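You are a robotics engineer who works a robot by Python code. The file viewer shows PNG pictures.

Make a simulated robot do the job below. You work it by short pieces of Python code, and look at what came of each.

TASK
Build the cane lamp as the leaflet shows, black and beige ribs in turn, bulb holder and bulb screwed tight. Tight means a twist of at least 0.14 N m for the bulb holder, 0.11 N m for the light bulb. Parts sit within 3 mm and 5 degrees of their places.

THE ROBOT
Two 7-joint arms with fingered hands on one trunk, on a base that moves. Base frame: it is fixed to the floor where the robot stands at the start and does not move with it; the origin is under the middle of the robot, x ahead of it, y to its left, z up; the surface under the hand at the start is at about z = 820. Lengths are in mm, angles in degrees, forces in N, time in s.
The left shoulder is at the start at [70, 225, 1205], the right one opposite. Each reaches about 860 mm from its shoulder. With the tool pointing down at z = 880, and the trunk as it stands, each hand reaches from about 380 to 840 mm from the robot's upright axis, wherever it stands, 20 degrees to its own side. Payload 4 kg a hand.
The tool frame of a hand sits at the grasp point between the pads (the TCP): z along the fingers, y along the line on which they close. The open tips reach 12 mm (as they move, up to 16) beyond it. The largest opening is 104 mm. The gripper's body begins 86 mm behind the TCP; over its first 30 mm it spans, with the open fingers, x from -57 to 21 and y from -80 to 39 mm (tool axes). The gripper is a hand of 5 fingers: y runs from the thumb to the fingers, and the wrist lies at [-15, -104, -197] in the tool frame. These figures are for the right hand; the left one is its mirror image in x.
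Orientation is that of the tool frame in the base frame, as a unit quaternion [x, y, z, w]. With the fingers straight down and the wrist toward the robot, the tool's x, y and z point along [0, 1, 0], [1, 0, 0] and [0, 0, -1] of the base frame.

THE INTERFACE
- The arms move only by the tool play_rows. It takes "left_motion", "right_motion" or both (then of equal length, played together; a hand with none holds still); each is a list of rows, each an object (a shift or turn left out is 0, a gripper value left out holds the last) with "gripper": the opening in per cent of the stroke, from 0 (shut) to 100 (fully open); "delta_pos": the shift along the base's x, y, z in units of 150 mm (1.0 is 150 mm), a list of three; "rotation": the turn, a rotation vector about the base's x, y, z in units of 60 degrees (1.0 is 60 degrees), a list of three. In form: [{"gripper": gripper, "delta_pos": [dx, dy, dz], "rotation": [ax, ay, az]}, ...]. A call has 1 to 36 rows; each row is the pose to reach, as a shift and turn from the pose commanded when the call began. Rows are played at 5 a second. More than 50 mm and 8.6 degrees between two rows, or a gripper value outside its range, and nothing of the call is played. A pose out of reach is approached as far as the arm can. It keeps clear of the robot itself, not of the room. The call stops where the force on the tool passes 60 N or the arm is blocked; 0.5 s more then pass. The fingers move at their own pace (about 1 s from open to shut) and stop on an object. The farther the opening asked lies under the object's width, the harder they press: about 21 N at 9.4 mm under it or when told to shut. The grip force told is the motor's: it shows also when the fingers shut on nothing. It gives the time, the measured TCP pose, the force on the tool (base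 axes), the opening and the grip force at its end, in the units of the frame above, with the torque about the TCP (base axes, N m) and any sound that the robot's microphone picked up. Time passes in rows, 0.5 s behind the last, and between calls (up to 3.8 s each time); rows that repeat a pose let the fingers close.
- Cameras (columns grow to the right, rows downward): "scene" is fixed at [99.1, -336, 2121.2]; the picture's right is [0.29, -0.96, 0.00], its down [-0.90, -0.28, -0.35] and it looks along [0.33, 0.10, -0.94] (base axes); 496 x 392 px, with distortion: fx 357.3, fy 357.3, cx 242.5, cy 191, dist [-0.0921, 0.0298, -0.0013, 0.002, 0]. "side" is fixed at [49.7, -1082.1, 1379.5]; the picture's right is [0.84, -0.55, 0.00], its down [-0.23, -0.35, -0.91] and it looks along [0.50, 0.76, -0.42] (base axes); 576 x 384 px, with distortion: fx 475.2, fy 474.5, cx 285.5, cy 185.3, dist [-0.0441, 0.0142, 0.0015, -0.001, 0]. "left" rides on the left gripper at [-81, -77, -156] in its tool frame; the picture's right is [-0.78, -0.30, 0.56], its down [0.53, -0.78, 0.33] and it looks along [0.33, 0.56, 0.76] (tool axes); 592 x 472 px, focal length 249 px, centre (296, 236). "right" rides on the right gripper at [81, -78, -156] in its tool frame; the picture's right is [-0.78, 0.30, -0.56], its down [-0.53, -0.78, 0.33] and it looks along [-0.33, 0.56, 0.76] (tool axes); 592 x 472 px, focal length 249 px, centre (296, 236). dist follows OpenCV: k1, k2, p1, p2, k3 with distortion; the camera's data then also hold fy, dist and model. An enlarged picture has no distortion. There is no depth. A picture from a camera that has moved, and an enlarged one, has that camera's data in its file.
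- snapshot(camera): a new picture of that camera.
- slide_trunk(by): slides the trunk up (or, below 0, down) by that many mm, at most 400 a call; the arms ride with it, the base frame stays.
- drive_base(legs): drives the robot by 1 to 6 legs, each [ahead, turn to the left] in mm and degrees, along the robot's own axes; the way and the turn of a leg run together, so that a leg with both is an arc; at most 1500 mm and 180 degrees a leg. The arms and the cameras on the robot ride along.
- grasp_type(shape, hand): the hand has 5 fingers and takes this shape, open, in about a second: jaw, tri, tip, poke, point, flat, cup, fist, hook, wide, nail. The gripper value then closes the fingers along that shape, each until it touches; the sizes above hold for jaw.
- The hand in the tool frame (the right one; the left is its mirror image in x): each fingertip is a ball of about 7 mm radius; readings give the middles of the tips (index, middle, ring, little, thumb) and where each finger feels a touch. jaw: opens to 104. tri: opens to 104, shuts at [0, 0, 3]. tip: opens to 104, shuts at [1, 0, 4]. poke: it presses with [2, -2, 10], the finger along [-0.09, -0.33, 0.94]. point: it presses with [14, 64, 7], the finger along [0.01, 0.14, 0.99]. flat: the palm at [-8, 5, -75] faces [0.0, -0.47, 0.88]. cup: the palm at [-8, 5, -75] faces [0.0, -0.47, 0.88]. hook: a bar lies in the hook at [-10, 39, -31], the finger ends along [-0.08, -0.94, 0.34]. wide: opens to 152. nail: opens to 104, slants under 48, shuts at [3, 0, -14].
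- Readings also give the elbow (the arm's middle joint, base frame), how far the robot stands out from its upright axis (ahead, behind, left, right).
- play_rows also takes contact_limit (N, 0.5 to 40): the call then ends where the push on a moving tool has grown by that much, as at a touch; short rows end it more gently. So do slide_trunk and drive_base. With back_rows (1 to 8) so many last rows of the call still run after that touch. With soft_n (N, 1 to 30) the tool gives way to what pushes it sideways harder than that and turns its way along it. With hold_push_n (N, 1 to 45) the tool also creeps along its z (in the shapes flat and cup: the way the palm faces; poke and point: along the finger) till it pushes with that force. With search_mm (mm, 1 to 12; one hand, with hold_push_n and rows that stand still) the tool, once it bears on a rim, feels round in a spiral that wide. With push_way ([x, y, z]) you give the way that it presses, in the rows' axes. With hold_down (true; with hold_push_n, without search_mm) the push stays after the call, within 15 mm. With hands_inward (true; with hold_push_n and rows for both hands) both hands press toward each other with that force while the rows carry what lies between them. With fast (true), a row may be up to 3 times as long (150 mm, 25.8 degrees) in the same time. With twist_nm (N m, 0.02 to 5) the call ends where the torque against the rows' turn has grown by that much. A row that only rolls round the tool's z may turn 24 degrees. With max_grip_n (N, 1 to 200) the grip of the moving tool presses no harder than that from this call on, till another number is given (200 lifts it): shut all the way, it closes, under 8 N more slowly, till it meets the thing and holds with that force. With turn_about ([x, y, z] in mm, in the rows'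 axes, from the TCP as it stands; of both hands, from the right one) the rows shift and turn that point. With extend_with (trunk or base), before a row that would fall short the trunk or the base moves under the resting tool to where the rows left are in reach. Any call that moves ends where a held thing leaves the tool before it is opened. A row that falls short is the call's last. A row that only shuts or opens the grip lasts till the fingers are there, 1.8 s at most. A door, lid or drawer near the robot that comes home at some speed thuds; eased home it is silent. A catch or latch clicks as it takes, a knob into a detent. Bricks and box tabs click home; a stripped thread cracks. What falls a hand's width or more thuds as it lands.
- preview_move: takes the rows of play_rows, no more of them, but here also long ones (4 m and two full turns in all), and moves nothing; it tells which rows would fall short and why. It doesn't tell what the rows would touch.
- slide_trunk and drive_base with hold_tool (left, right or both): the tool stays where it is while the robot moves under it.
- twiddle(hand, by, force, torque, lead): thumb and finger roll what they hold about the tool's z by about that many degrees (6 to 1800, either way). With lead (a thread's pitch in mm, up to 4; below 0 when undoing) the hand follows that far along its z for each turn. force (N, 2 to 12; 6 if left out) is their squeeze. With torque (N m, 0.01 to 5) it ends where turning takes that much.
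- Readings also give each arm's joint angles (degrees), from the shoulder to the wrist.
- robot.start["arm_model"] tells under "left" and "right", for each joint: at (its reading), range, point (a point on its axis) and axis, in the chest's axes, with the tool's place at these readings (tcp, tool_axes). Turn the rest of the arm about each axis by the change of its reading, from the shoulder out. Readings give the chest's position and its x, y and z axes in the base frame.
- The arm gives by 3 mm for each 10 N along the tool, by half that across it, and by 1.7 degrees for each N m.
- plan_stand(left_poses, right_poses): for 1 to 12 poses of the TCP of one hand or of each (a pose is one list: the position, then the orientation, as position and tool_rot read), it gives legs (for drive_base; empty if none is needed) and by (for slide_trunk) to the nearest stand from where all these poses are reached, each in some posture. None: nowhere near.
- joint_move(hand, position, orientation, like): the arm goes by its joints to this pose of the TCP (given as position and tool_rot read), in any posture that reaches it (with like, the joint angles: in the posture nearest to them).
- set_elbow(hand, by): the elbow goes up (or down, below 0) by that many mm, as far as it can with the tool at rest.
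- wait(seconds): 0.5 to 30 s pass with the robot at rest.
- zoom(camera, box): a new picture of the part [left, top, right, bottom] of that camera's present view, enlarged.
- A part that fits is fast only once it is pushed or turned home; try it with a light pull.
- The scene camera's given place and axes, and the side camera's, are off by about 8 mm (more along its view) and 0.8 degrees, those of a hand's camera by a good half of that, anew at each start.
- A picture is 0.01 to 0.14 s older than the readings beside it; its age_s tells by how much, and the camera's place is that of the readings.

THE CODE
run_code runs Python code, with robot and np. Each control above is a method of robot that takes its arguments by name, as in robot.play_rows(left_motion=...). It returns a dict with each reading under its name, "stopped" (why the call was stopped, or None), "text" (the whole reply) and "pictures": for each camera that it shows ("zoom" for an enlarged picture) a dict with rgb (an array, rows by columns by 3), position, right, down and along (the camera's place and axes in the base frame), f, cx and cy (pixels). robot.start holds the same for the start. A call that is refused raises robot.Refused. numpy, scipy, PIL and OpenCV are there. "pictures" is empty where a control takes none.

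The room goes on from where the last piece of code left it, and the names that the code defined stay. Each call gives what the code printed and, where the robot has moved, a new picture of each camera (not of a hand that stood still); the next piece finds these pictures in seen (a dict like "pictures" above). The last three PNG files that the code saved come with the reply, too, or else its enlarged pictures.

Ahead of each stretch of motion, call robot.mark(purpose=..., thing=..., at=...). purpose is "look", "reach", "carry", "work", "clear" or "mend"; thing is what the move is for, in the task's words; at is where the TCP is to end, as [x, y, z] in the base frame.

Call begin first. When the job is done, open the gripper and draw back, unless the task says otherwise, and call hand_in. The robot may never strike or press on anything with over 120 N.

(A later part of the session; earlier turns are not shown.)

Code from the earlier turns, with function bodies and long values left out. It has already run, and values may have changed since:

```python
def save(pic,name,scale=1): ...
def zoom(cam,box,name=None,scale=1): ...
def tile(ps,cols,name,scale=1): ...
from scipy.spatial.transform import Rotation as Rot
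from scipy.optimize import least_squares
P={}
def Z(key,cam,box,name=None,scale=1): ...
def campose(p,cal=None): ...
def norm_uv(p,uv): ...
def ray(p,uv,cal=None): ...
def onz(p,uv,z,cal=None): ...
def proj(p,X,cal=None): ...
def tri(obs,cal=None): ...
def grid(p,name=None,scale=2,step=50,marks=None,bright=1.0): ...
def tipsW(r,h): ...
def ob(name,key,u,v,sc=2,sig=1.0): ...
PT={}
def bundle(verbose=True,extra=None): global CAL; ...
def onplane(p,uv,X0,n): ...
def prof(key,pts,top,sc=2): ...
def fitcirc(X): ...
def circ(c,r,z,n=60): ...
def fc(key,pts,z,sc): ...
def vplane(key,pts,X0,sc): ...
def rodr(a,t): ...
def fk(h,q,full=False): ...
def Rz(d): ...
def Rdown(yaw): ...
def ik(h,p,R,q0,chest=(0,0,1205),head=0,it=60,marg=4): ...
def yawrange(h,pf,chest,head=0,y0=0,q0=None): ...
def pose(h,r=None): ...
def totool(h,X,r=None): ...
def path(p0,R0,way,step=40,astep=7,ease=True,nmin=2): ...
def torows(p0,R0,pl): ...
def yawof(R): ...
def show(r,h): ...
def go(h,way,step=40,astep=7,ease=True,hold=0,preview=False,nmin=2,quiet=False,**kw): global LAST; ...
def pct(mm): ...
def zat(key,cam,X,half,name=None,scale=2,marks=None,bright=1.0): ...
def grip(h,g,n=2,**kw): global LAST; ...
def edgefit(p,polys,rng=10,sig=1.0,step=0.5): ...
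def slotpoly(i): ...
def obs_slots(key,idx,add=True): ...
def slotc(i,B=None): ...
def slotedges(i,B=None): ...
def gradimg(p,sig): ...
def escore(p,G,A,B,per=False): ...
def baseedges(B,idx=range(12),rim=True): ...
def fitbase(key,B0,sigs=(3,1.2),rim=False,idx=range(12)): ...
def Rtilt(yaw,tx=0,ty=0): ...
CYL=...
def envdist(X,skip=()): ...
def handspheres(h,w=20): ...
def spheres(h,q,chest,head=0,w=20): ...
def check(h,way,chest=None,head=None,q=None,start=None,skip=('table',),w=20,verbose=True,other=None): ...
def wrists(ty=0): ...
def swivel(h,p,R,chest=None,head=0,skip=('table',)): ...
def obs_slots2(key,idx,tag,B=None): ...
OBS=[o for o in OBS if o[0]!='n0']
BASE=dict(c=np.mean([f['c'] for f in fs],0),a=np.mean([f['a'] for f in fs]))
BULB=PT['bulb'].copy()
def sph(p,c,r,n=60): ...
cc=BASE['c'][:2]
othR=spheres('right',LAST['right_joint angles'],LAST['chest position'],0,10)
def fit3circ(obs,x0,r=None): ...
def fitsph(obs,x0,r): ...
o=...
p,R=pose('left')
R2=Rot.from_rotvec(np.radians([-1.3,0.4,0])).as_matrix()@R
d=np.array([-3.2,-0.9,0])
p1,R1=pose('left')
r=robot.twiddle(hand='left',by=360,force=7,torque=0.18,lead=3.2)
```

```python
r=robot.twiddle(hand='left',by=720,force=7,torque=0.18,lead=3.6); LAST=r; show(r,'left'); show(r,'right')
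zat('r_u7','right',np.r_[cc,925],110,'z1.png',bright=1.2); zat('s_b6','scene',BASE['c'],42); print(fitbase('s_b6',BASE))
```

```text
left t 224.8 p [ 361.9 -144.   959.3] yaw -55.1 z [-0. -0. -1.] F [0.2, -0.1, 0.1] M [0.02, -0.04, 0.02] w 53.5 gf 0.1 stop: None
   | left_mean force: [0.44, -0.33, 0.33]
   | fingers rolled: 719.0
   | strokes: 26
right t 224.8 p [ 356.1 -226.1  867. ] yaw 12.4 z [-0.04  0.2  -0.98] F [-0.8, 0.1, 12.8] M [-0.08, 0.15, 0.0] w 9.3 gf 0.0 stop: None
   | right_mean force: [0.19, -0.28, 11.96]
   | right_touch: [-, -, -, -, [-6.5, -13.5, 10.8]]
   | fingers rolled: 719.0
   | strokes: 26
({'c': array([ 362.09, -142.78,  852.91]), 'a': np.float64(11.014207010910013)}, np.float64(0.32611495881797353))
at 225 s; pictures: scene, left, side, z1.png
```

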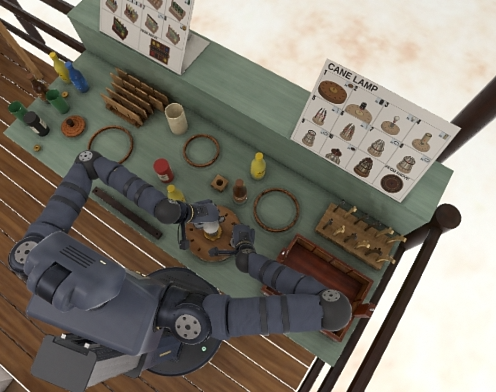

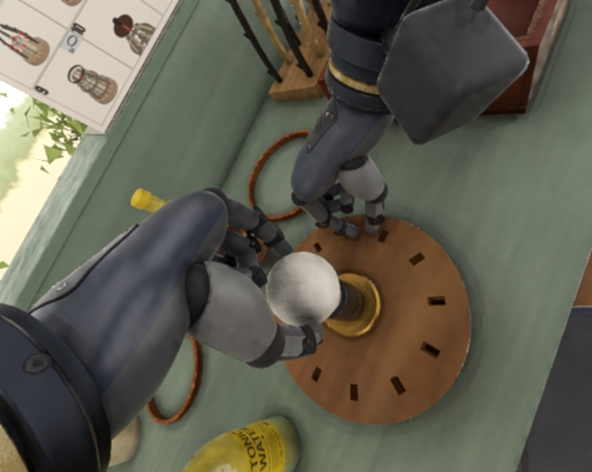

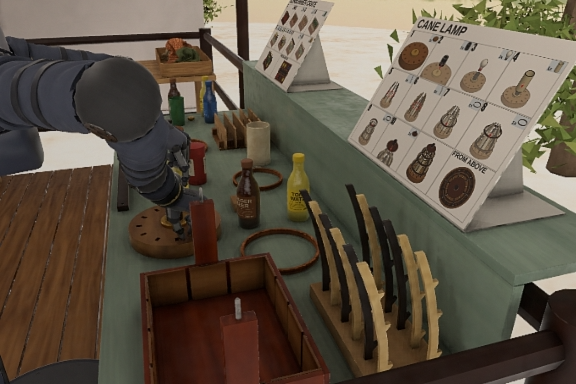

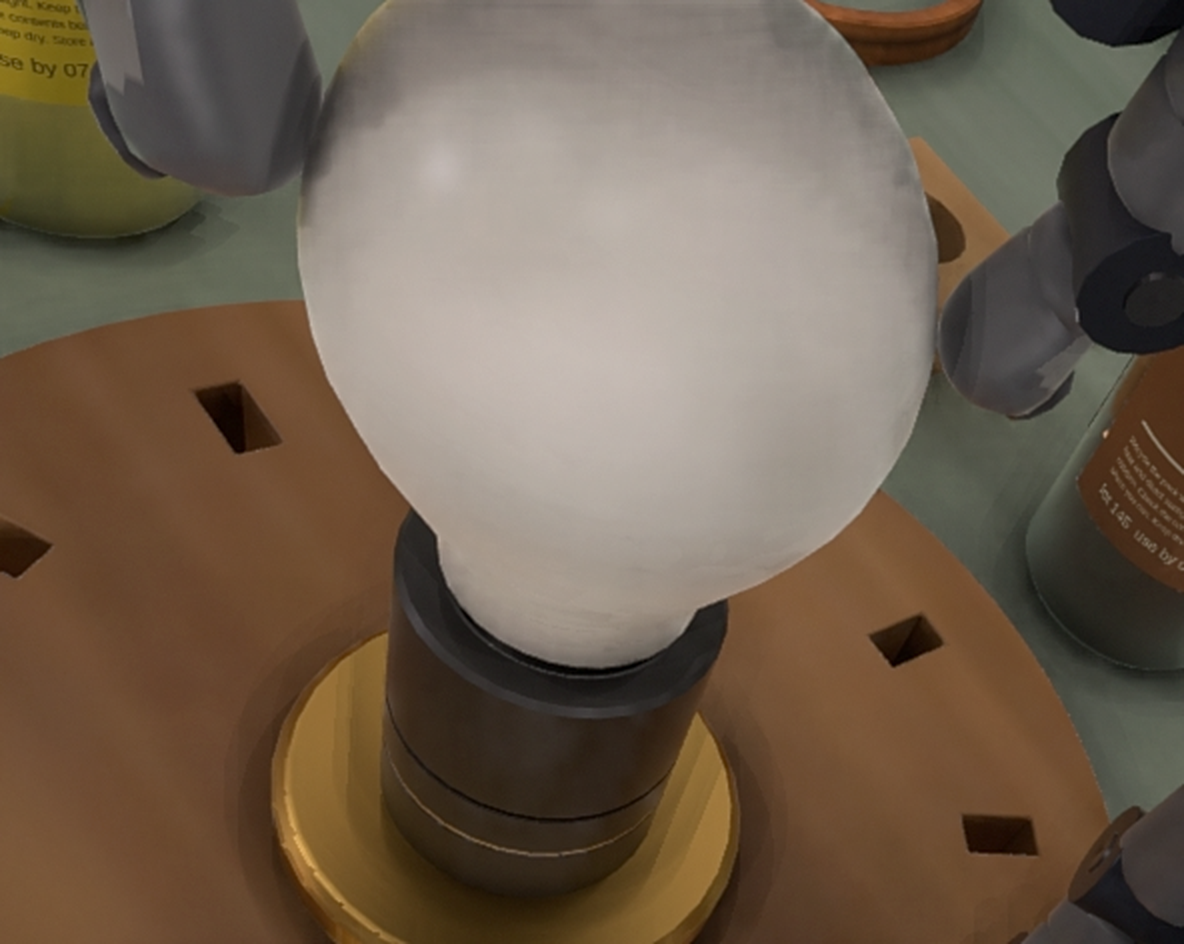

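```python
r=robot.twiddle(hand='left',by=360,force=7,torque=0.18,lead=3.0); LAST=r; show(r,'left'); show(r,'right')
zat('r_u8','right',np.r_[cc,925],110,'z1.png',bright=1.2); zat('s_b6','scene',BASE['c'],42); print(fitbase('s_b6',BASE))
```

```text
left t 230.1 p [ 362.  -144.   959.3] yaw -55.0 z [-0.  0. -1.] F [0.7, 0.1, -0.2] M [0.01, -0.04, -0.03] w 52.9 gf 0.0 stop: the twist at the wrist rose to the torque asked for
   | left_mean force: [-0.01, 0.24, 0.96]
   | fingers rolled: 28.0
   | strokes: 1
   | stopped: the twist at the wrist rose to the torque asked for
right t 230.1 p [ 356.4 -225.9  867.1] yaw 12.4 z [-0.04  0.2  -0.98] F [-0.7, 0.0, 13.6] M [-0.08, 0.15, -0.01] w 9.4 gf 0.2 stop: the twist at the wrist rose to the torque asked for
   | right_mean force: [-0.36, 0.03, 12.3]
   | right_touch: [-, -, -, -, [-5.7, -14.6, 11.2]]
   | fingers rolled: 28.0
   | strokes: 1
   | stopped: the twist at the wrist rose to the torque asked for
({'c': array([ 362.13, -142.86,  852.91]), 'a': np.float64(10.997378829574432)}, np.float64(0.326112783617343))
at 230 s; pictures: scene, side, z1.png
```

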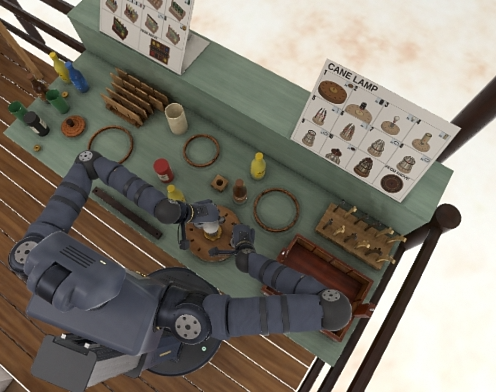

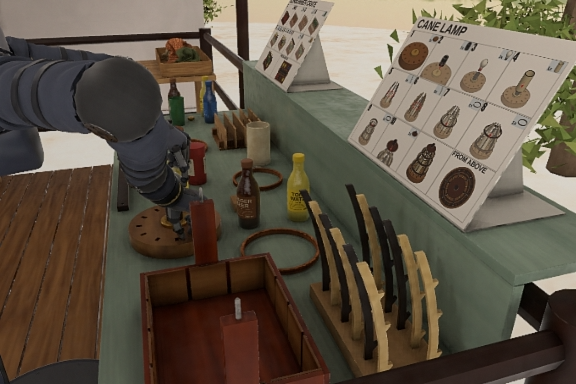

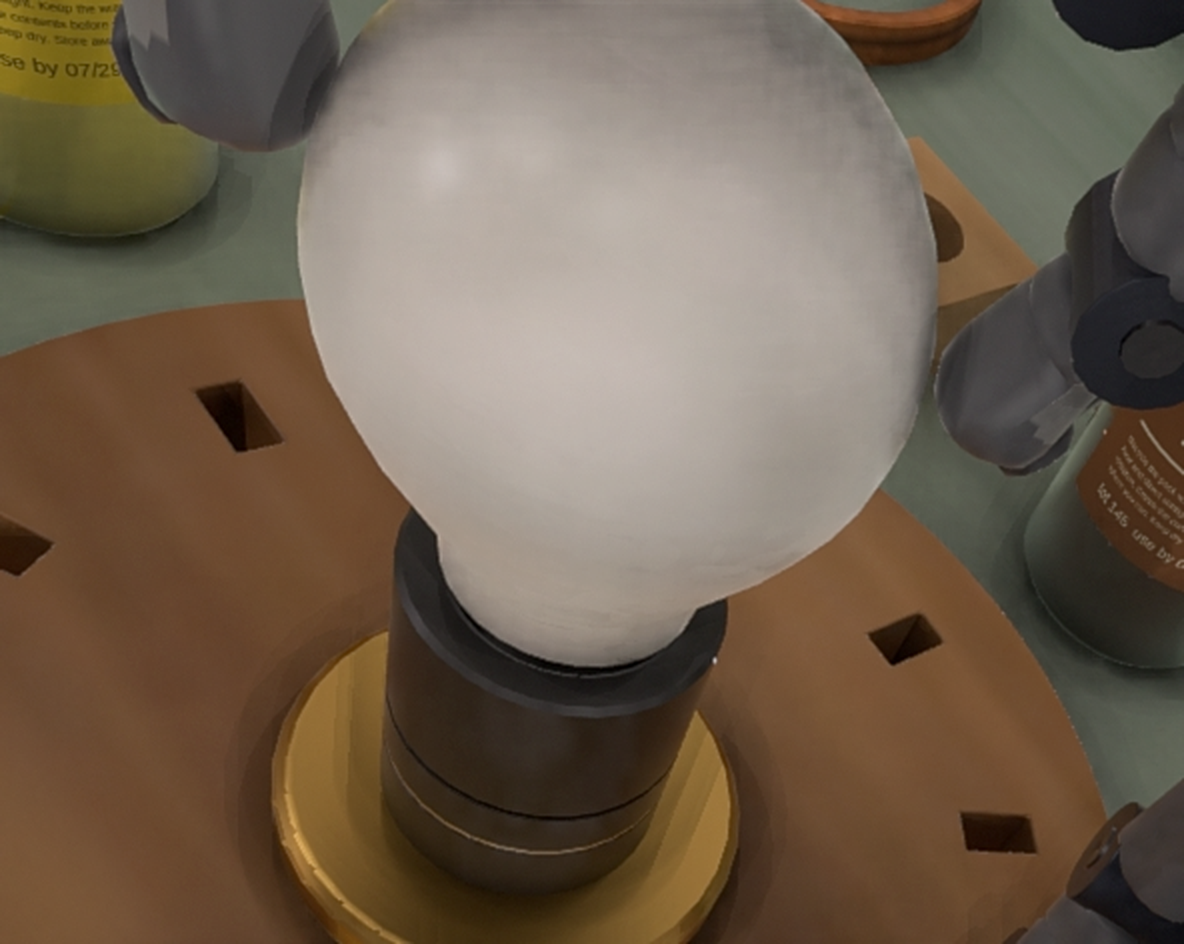

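```python
r=grip('left',0,2,max_grip_n=12)
p,R=pose('left')
rows=[{'rotation':[0,0,-1.5*(i+1)/60]} for i in range(16)]
r=robot.play_rows(left_motion=rows,twist_nm=0.18); LAST=r; show(r,'left')
M=[]
for i in range(3):
    r=robot.wait(seconds=0.5); M.append(r['left_moment'])
LAST=r; print(np.array(M)); show(r,'left'); zat('s_b6','scene',BASE['c'],42); print(fitbase('s_b6',BASE))
```

```text
left t 231.6 p [ 362.  -143.9  959.5] yaw -55.2 z [-0.  0. -1.] F [-0.2, 1.0, -0.3] M [0.02, 0.01, 0.0] w 44.9 gf 11.9 stop: None
   | left_mean force: [0.32, 0.63, 0.33]
   | left_touch: [[1.6, 25.0, 5.3], -, -, -, [0.0, -25.5, 4.6]]
   | left joints allow a turn about the tool's z of: [150.0, -100.0]
left t 233.6 p [ 360.8 -144.3  959.7] yaw -61.6 z [-0. -0. -1.] F [0.6, 1.4, 0.2] M [-0.01, -0.02, 0.15] w 43.7 gf 12.1 stop: stopped in row 6 (left hand): the torque grew by the amount asked; the commanded pose is now the measured one
   | left_touch: [[0.4, 25.4, 4.7], -, -, -, [-1.1, -25.2, 5.5]]
   | left joints allow a turn about the tool's z of: [150.0, -100.0]
   | stopped in row 6 (left hand): the torque grew by the amount asked; the commanded pose is now the measured one
[[-0.07 -0.05  0.25]
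 [-0.03 -0.03  0.19]
 [-0.05 -0.01  0.22]]
left t 235.1 p [ 361.2 -143.1  961.6] yaw -61.5 z [-0.   -0.01 -1.  ] F [0.4, 1.2, 1.5] M [-0.05, -0.01, 0.22] w 43.6 gf 12.1 stop: None
   | left_mean force: [0.54, 0.79, 1.81]
   | left_touch: [[0.0, 24.0, 4.5], -, -, -, [-0.4, -26.2, 6.0]]
({'c': array([ 362.1 , -142.88,  852.91]), 'a': np.float64(10.98637894723353)}, np.float64(0.3228431383208238))
at 235 s; pictures: scene, left, side, 147_zoom.png
```

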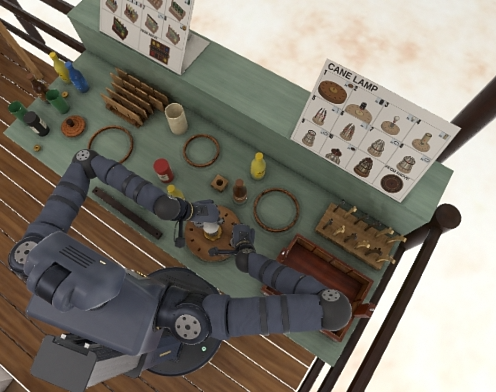

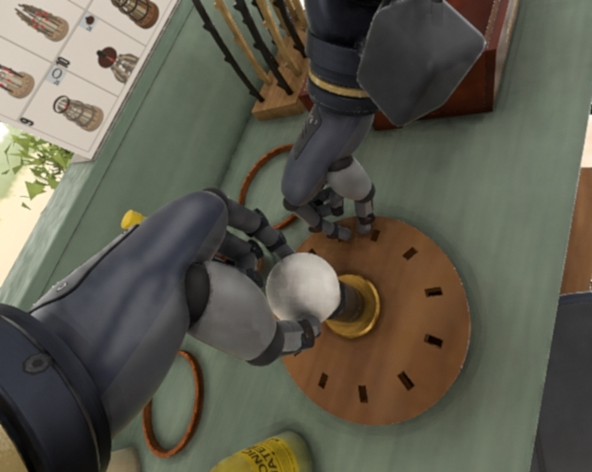

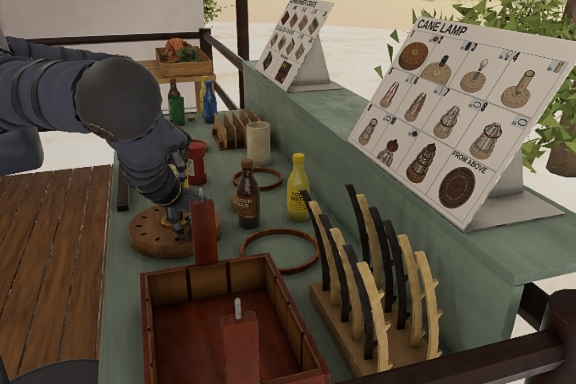

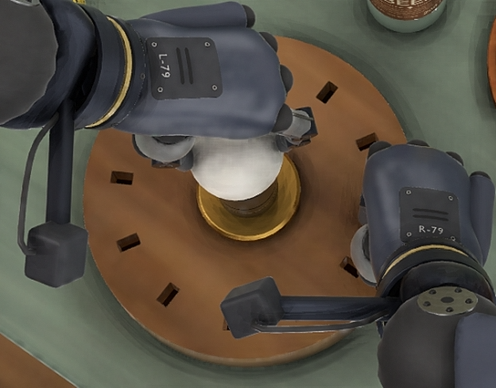

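```python
del CYL['bulb']; CYL['blk']=(BULB,36,842); CYL['lampbulb']=(BASE['c'],29,978)
TUBE=PT['tube'].copy(); print(TUBE)
p,R=pose('left')
robot.mark(purpose='clear',thing='light bulb',at=[362,-143,1010])
r=grip('left',pct(76),1)
way=[(p+[0,0,45],R,pct(80)),(np.array([520,-20,1045.]),Rdown(-48),pct(96)),(TUBE+[-25,-8,75],Rdown(-35),pct(98)),(TUBE+[0,0,35],Rdown(-35),pct(98))]
check('left',way,other=othR,skip=('table','lampbulb')); go('left',way,preview=True)
robot.mark(purpose='reach',thing='shade tube',at=(TUBE+[0,0,-10]).tolist())
r=go('left',way)
mk=[circ(TUBE,37,TUBE[2]),circ(TUBE,37,818)]
zat('l_v1','left',TUBE+[0,0,-40],110,'z1.png',marks=mk); zat('d_v1','side',TUBE+[0,0,-50],60,'z2.png',marks=mk,bright=1.3);
```

```text
[743.45 138.96 952.48]
left t 236.6 p [ 360.9 -143.5  961.1] yaw -61.9 z [-0. -0. -1.] F [-0.3, 0.1, -1.1] M [0.01, 0.01, -0.03] w 76.2 gf 0.0 stop: None
   | left_mean force: [0.24, 0.44, 0.79]
   | left joints allow a turn about the tool's z of: [150.0, -100.0]
ik err 0.0 q [ 80.  21. -69.  49.  78. -60. -11.] [((30, 'itip', 15), 'tube'), ((39, 'itip', 0), 'otherarm'), ((41, 'itip', 15), 'wall')]
16 every row is in reach
left fingertips at the last pose, as now bent (base frame): [[781.0, 113.0, 982.0], [746.0, 148.0, 1033.0], [753.0, 163.0, 1043.0], [758.0, 173.0, 1049.0], [706.0, 165.0, 983.0]]
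left t 240.3 p [745.4 138.7 987.6] yaw -35.3 z [ 0.  0. -1.] F [-0.6, -0.2, 0.1] M [-0.02, -0.01, 0.01] w 94.6 gf 0.1 stop: None
   | left joints allow a turn about the tool's z of: [20.0, -90.0]
at 240 s; pictures: scene, left, side, z1.png, z2.png
```

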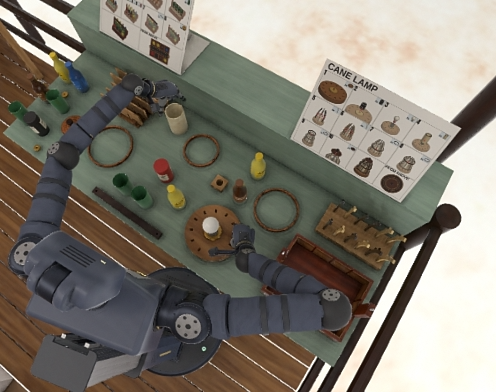

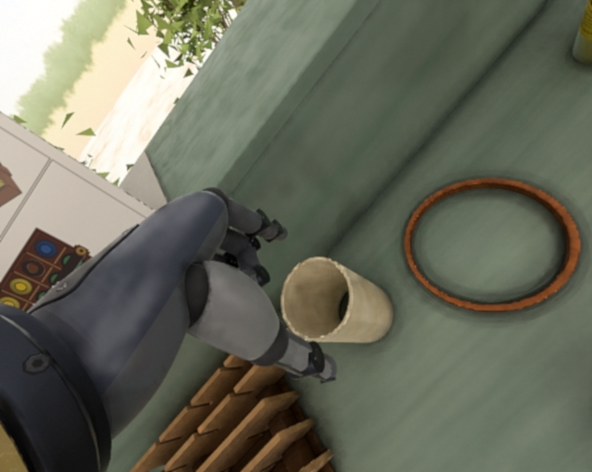

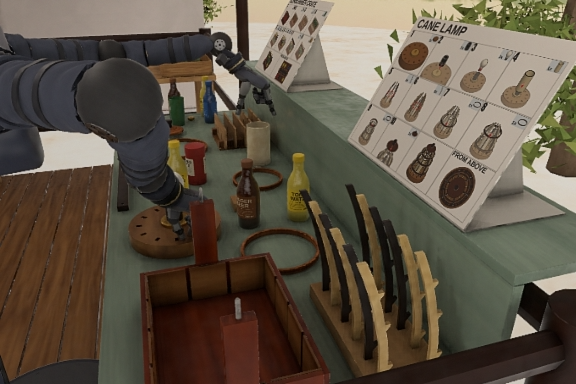

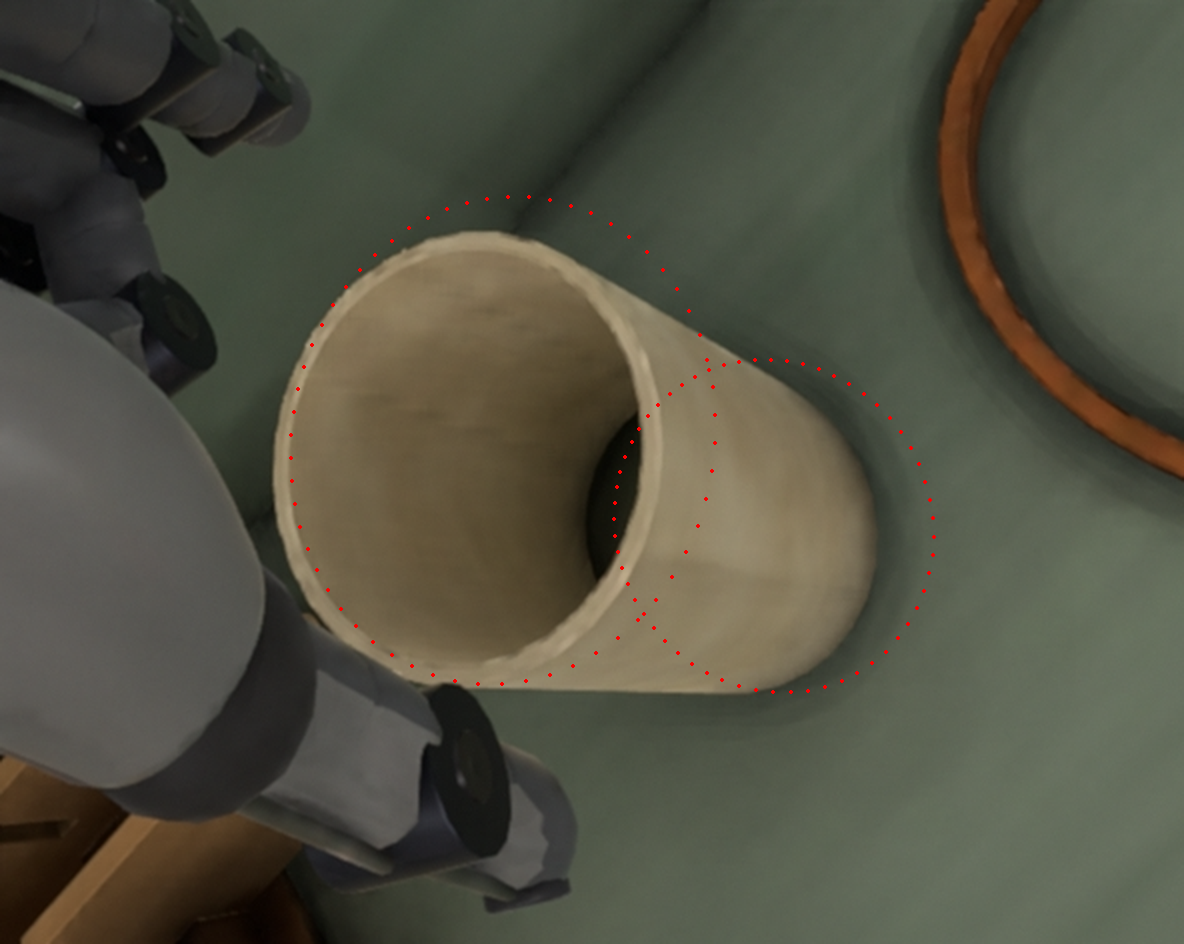

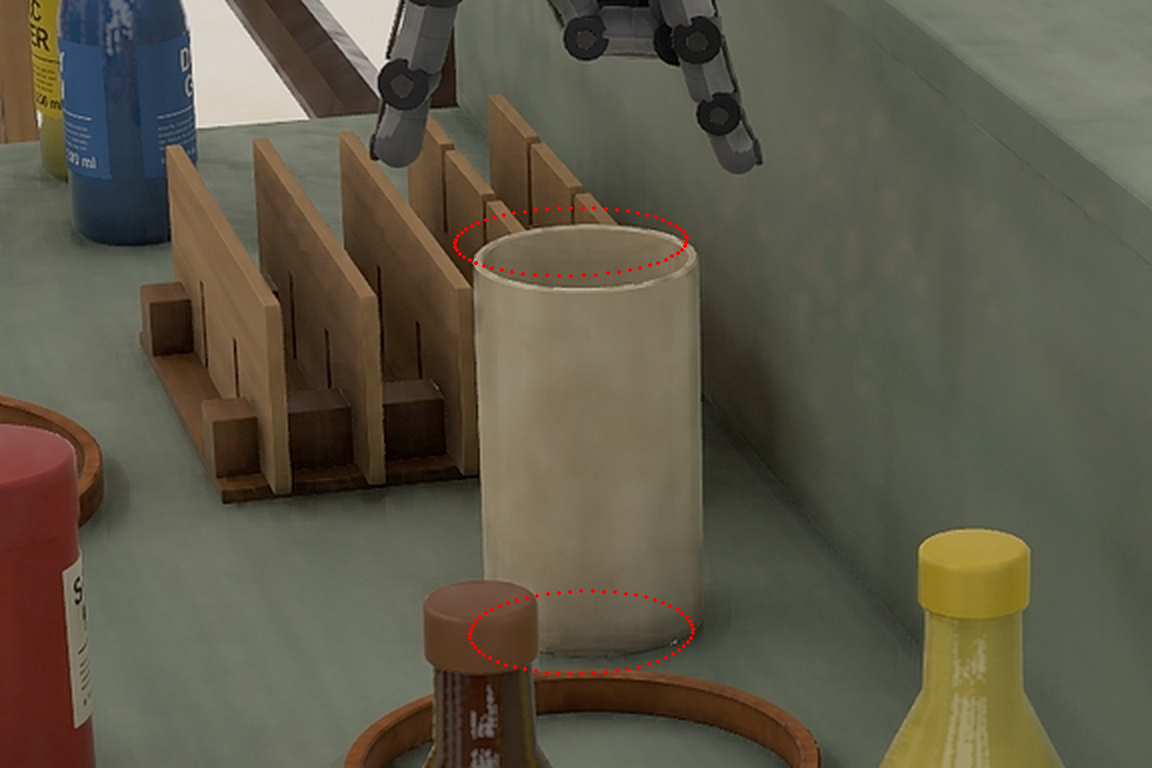

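```python
x,e=fit3circ([('l_v1',[(480,231),(274,470),(662,450),(600,274),(345,290),(300,590),(620,600),(470,685)],2),('d_v1',[(474,262),(698,253),(586,224),(586,293)],2)],[748,143,945,36]); print(x,e)
TUBE=x[:3].copy(); RT=x[3]
print(vplane('d_v1',[(484,625),(703,622)],TUBE,2))
print(fit3circ([('l_v1',[(876,530),(750,692),(840,650),(840,440)],2)],[748,143,819],RT))
print(fitcirc(onz(P['l_v1'],np.array([(480,247),(289,470),(641,450),(470,663)])/2,TUBE[2])))
zat('l_v2','left',[674,18,827],110,'z1.png',marks=[circ([674.3,18.4],65,829),circ([674.3,18.4],71,829)]);
```

```text
[752.02 145.28 943.87  36.71] 0.5670347975309983
[[-36.81 817.3 ]
 [ 36.32 816.55]]
(array([757.  , 148.1 , 798.35]), np.float64(0.18246607964263098))
(array([752.01, 145.3 ]), np.float64(33.14777139762638), np.float64(0.1904166703060159))
at 240 s; pictures: z1.png
```

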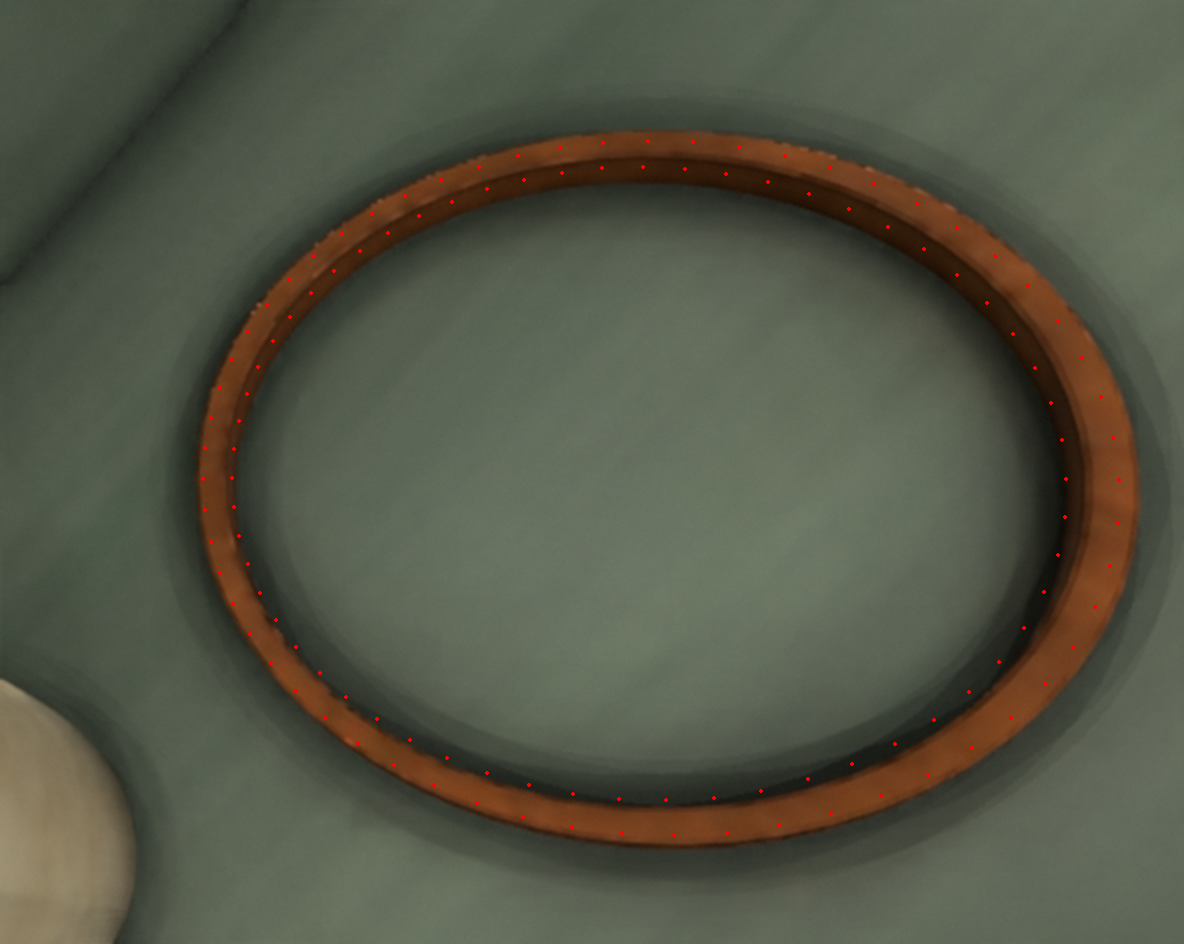

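```python
OBS=[o for o in OBS if o[0] not in('tube','red')]
r=go('left',[(TUBE+[0,0,22],Rdown(-35),pct(98)),(TUBE+[0,0,-10],Rdown(-35),pct(94))],step=18)
r=grip('left',0,2,max_grip_n=9); print(r['left_fingertips'])
del CYL['tube']
way=[(TUBE+[-3,0,50],Rdown(-35)),(TUBE+[-60,-35,150],Rdown(-38)),(np.array([520,-55,1135.]),Rdown(-48)),(np.r_[cc+[8,3],1128],Rdown(-55)),(np.r_[cc,1106],Rdown(-55))]
check('left',way,other=othR,w=70); go('left',way,preview=True)
# clearance of the tube's lower rim on the way
print([round(min(d.min() for d in envdist(circ(pp,37,pp[2]-115),('table',)).values())) for pp,RR,g in path(*pose('left'),way)])
```

```text
left t 241.8 p [748.6 144.6 933.5] yaw -34.8 z [ 0. -0. -1.] F [0.9, -1.2, 0.5] M [-0.03, -0.01, 0.0] w 92.4 gf 0.0 stop: None
   | left joints allow a turn about the tool's z of: [20.0, -90.0]
left t 243.5 p [748.7 144.6 933.3] yaw -34.8 z [ 0. -0. -1.] F [0.0, -1.1, -0.5] M [0.0, 0.02, -0.01] w 65.3 gf 8.7 stop: None
   | left_mean force: [0.16, 0.02, -0.01]
   | left_touch: [[-0.1, 37.2, 3.4], -, -, -, [-0.1, -34.2, 2.5]]
   | left joints allow a turn about the tool's z of: [20.0, -90.0]
[[-0.2, 41.3, 3.5], [9.2, -3.5, -49.6], [24.5, -7.0, -57.5], [36.1, -8.5, -65.4], [-0.2, -38.9, 3.0]]
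ik err 0.0 q [105.   8. -84. 115.  76. -69.  58.] []
18 every row is in reach
left fingertips at the last pose, as now bent (base frame): [[388.0, -176.0, 1101.0], [369.0, -134.0, 1155.0], [381.0, -123.0, 1164.0], [389.0, -116.0, 1170.0], [342.0, -111.0, 1102.0]]
[2, 2, 16, 55, 88, 101, 93, 91, 96, 93, 79, 72, 73, 46, 39, 36, 26, 15]
at 244 s; pictures: scene, left, side
```

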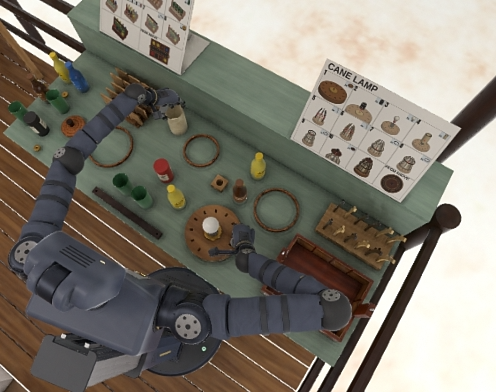

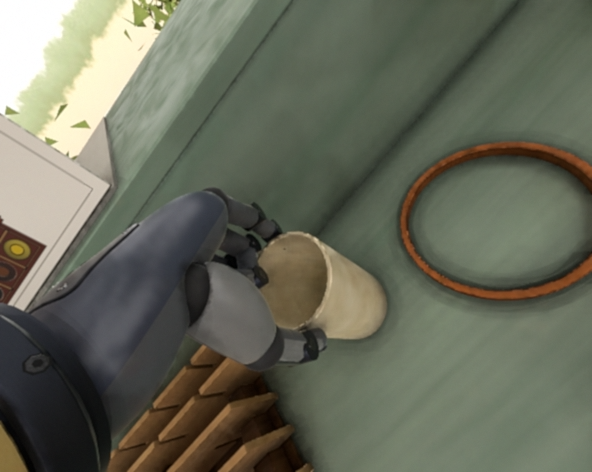

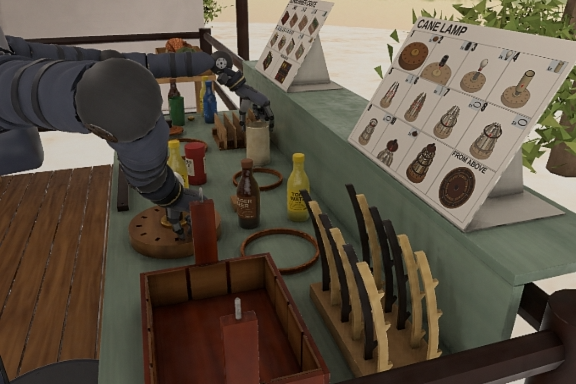

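```python
CMD={h:pose(h) for h in('left','right')}
def fuse(h,p,R,r,k=.3):
    pm,Rm=pose(h,r)
    if np.linalg.norm(pm-p)>4.5 or np.degrees(Rot.from_matrix(Rm@R.T).magnitude())>1.5: k=1
    CMD[h]=(p+k*(pm-p),Rot.from_rotvec(k*Rot.from_matrix(Rm@R.T).as_rotvec()).as_matrix()@R)
def resync(h=None,k=1):
    for h in([h] if h else ['left','right']): fuse(h,*CMD[h],LAST,k)
def go(h,way,step=40,astep=7,ease=True,hold=0,preview=False,nmin=2,quiet=False,**kw):
    global LAST
    p0,R0=CMD[h]; pl=path(p0,R0,way,step,astep,ease,nmin); pl+= [pl[-1]]*hold; rows=torows(p0,R0,pl)
    if preview:
        r=robot.preview_move(**{h+'_motion':rows}); print(len(rows),r['text'].split('\n')[0]); return r
    r=robot.play_rows(**{h+'_motion':rows},**kw); LAST=r
    if r['stopped']:
        pm,Rm=pose(h,r); pts=np.array([p0]+[o[0] for o in pl]); f=np.linspace(0,1,20)[:,None,None]; L=(pts[:-1]+f*(pts[1:]-pts[:-1])).reshape(-1,3)
        fuse(h,L[np.argmin(np.linalg.norm(L-pm,axis=1))],Rm,r)
    else: fuse(h,pl[-1][0],pl[-1][1],r)
    if not quiet: show(r,h)
    return r
robot.mark(purpose='carry',thing='shade tube',at=[cc[0],cc[1],968])
way[0]=(TUBE+[-6,-4,50],Rdown(-35))
r=go('left',way,step=36)
p,R=CMD['left']; mk=[circ(cc,36.7,p[2]+10.5),circ(cc,36.7,p[2]-114.5),(circ(cc,32.5,861),(0,255,0))]
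zat('l_v3','left',np.r_[cc,1020],110,'z1.png',marks=mk); zat('r_v3','right',np.r_[cc,950],190,'z2.png',marks=mk,bright=1.2); zat('s_v3','scene',np.r_[cc,1000],42,'z3.png',marks=mk,bright=1.2);
```

```text
left t 248.0 p [ 362.8 -142.7 1104.7] yaw -54.8 z [-0.  0. -1.] F [0.5, -0.3, -0.8] M [0.0, -0.02, 0.06] w 65.1 gf 9.4 stop: None
   | left_touch: [[-1.2, 36.5, 3.8], -, -, -, [0.6, -33.9, 3.8]]
   | left joints allow a turn about the tool's z of: [150.0, -90.0]
at 248 s; pictures: scene, left, side, z1.png, z2.png, z3.png
```

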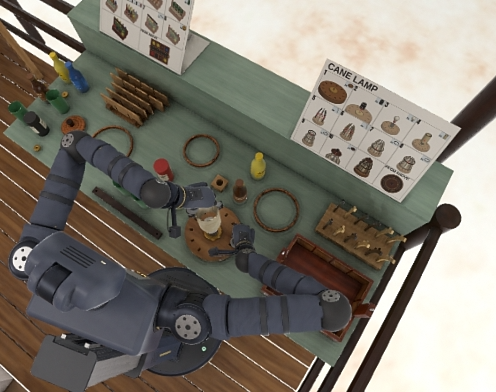

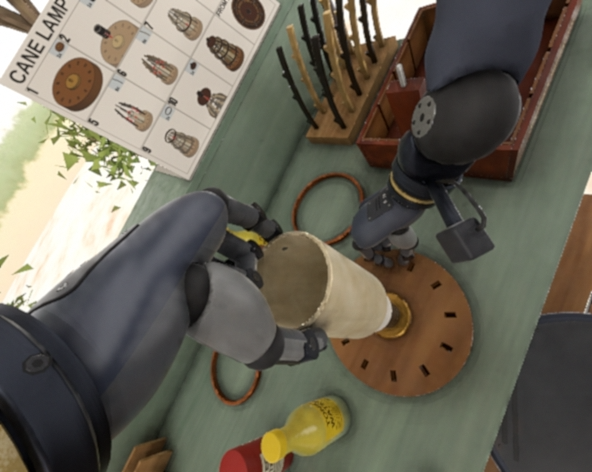

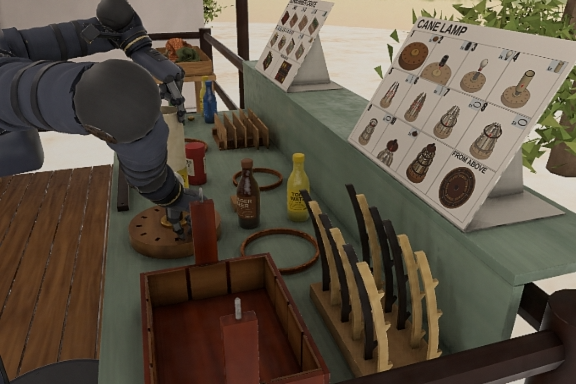

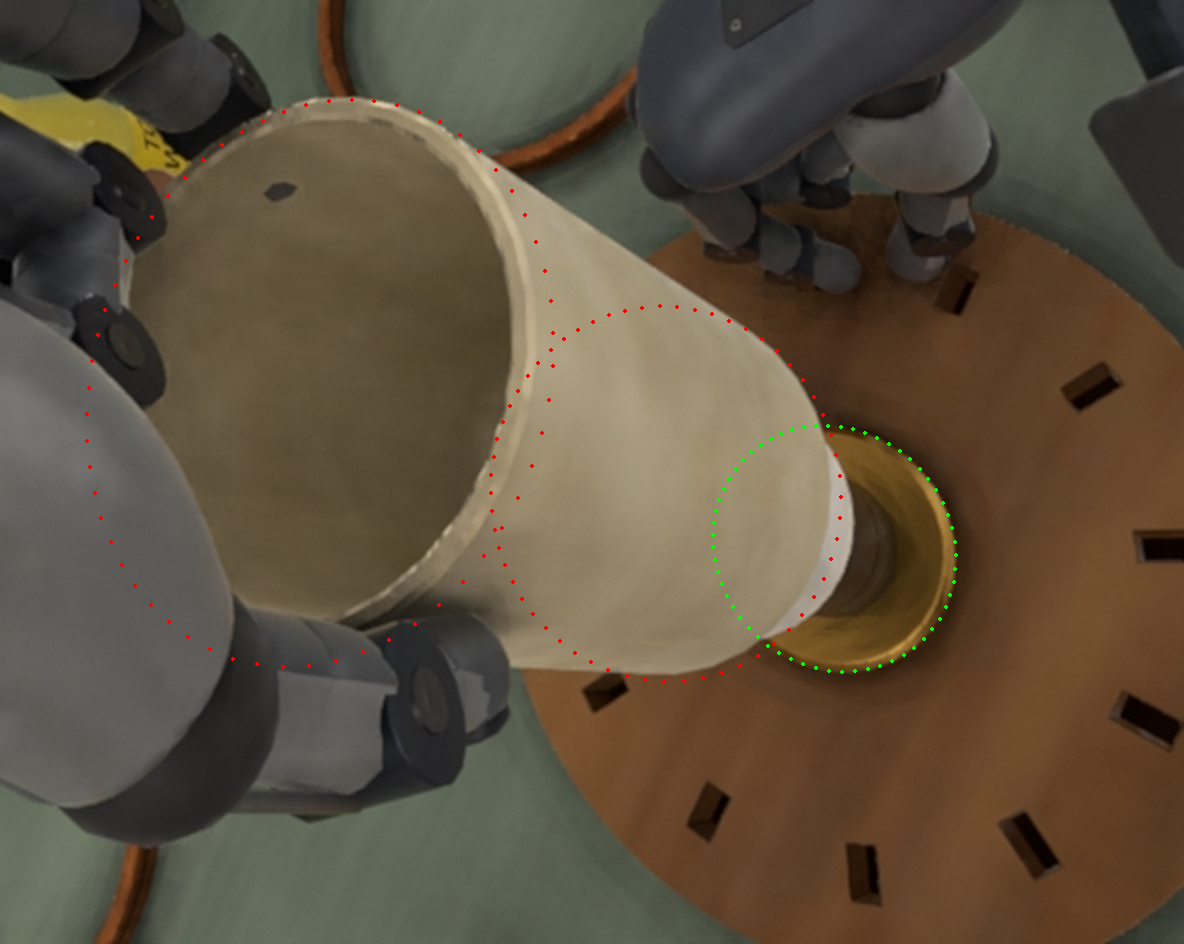

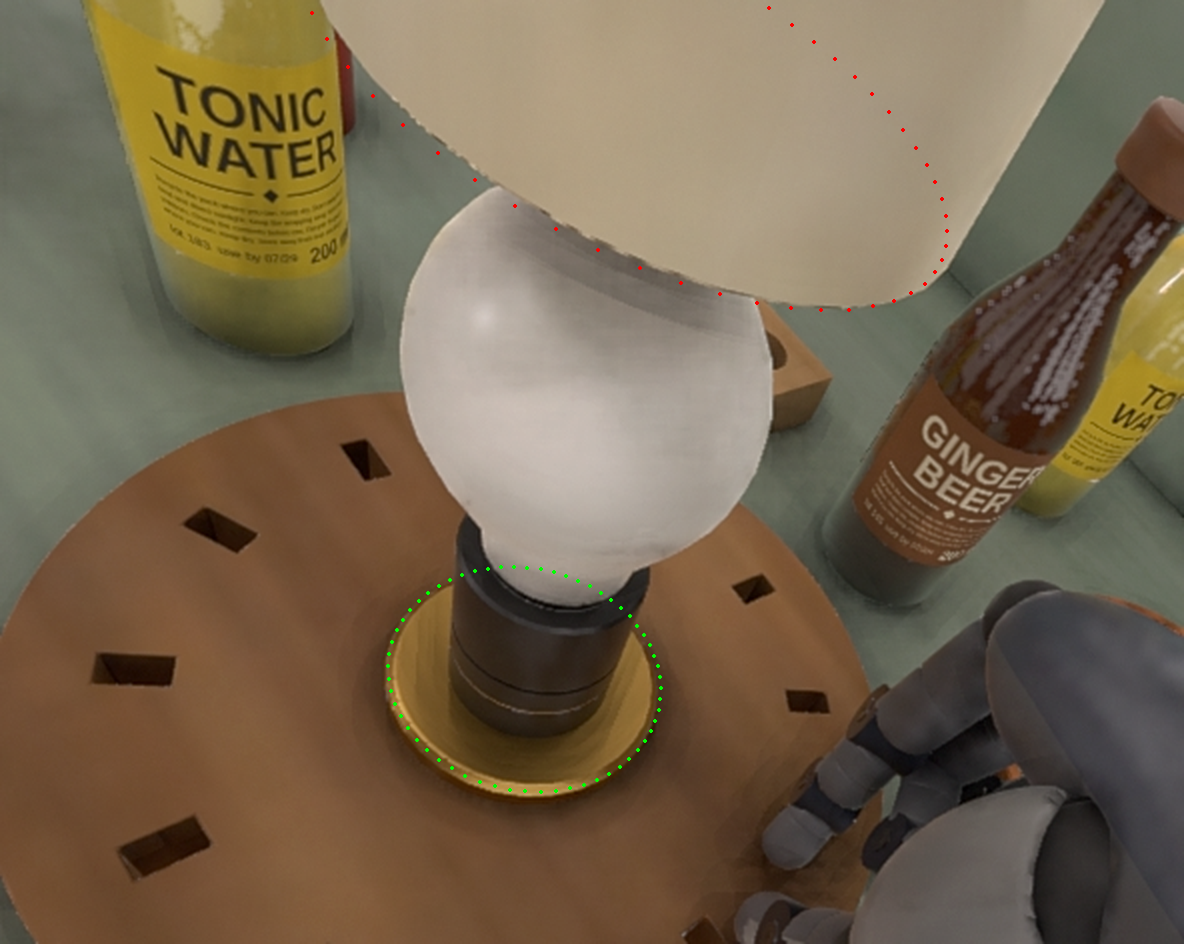

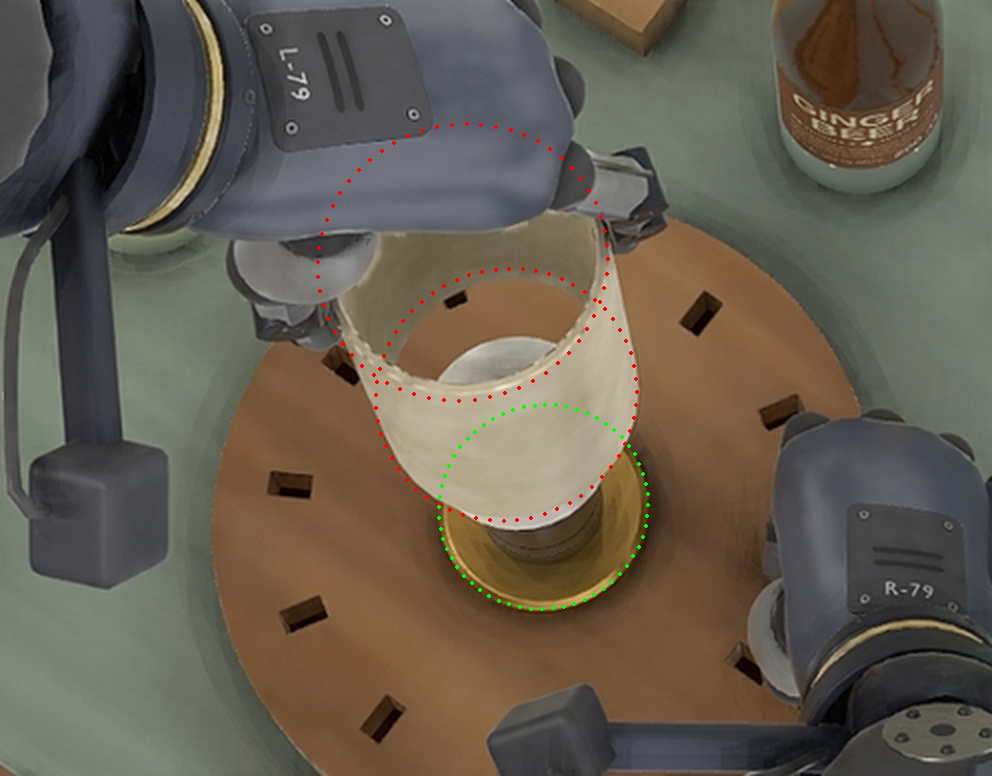

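```python
xb,e=fit3circ([('r_v3',[(330,10),(420,120),(520,197),(640,265),(850,307),(930,285)],2),('l_v3',[(828,470),(828,530),(800,600),(760,640),(680,674),(800,385)],2),('s_v3',[(638,390),(620,455),(570,505),(500,521),(420,490),(382,430)],2)],[362,-143,991],36.7); print(xb,e)
xt,e=fit3circ([('l_v3',[(345,97),(470,143),(537,320),(520,460),(450,565),(250,125)],2),('s_v3',[(610,250),(585,325),(520,383),(450,397),(380,372),(335,320)],2)],[362,-143,1116],36.7); print(xt,e)
print(fitbase('r_v3',BASE),fitbase('l_v3',BASE),fitbase('s_v3',BASE))
```

```text
[ 363.31 -143.99  991.41] 0.6003569138090041
[ 363.67 -143.44 1116.56] 0.4992713495662301
({'c': array([ 361.66, -142.81,  852.91]), 'a': np.float64(11.00035778781248)}, np.float64(0.32017636179978026)) ({'c': array([ 362.98, -143.13,  852.91]), 'a': np.float64(10.993076363629871)}, np.float64(0.3393224569882711)) ({'c': array([ 362.1 , -143.07,  852.91]), 'a': np.float64(10.993912323909992)}, np.float64(0.36602194366119084))
at 248 s; pictures: none, as the robot has not moved
```

```python
p,R=CMD['left']; d=np.array([-1.0,0.8,0])
r=go('left',[(p+d+[0,0,-15],R),(p+d+[0,0,-124],R)],step=20,contact_limit=4)
p,R=CMD['left']; mk=[circ(cc,36.7,p[2]+10.5),circ(cc,36.7,p[2]-114.5),(circ(cc,32.5,861),(0,255,0))]
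zat('l_v4','left',np.r_[cc,880],90,'z1.png',marks=mk); zat('r_v4','right',np.r_[cc,870],90,'z2.png',marks=mk,bright=1.2); zat('s_v4','scene',np.r_[cc,900],42,'z3.png',marks=mk,bright=1.2);
```

```text
left t 253.6 p [ 361.9 -141.7  980.5] yaw -54.8 z [-0.  0. -1.] F [-0.7, -0.1, -1.1] M [0.02, 0.03, 0.0] w 65.1 gf 8.8 stop: None
   | left_touch: [[-1.5, 36.7, 4.8], -, -, -, [0.0, -33.7, 3.4]]
   | left joints allow a turn about the tool's z of: [160.0, -100.0]
at 254 s; pictures: scene, left, side, z1.png, z2.png, z3.png
```

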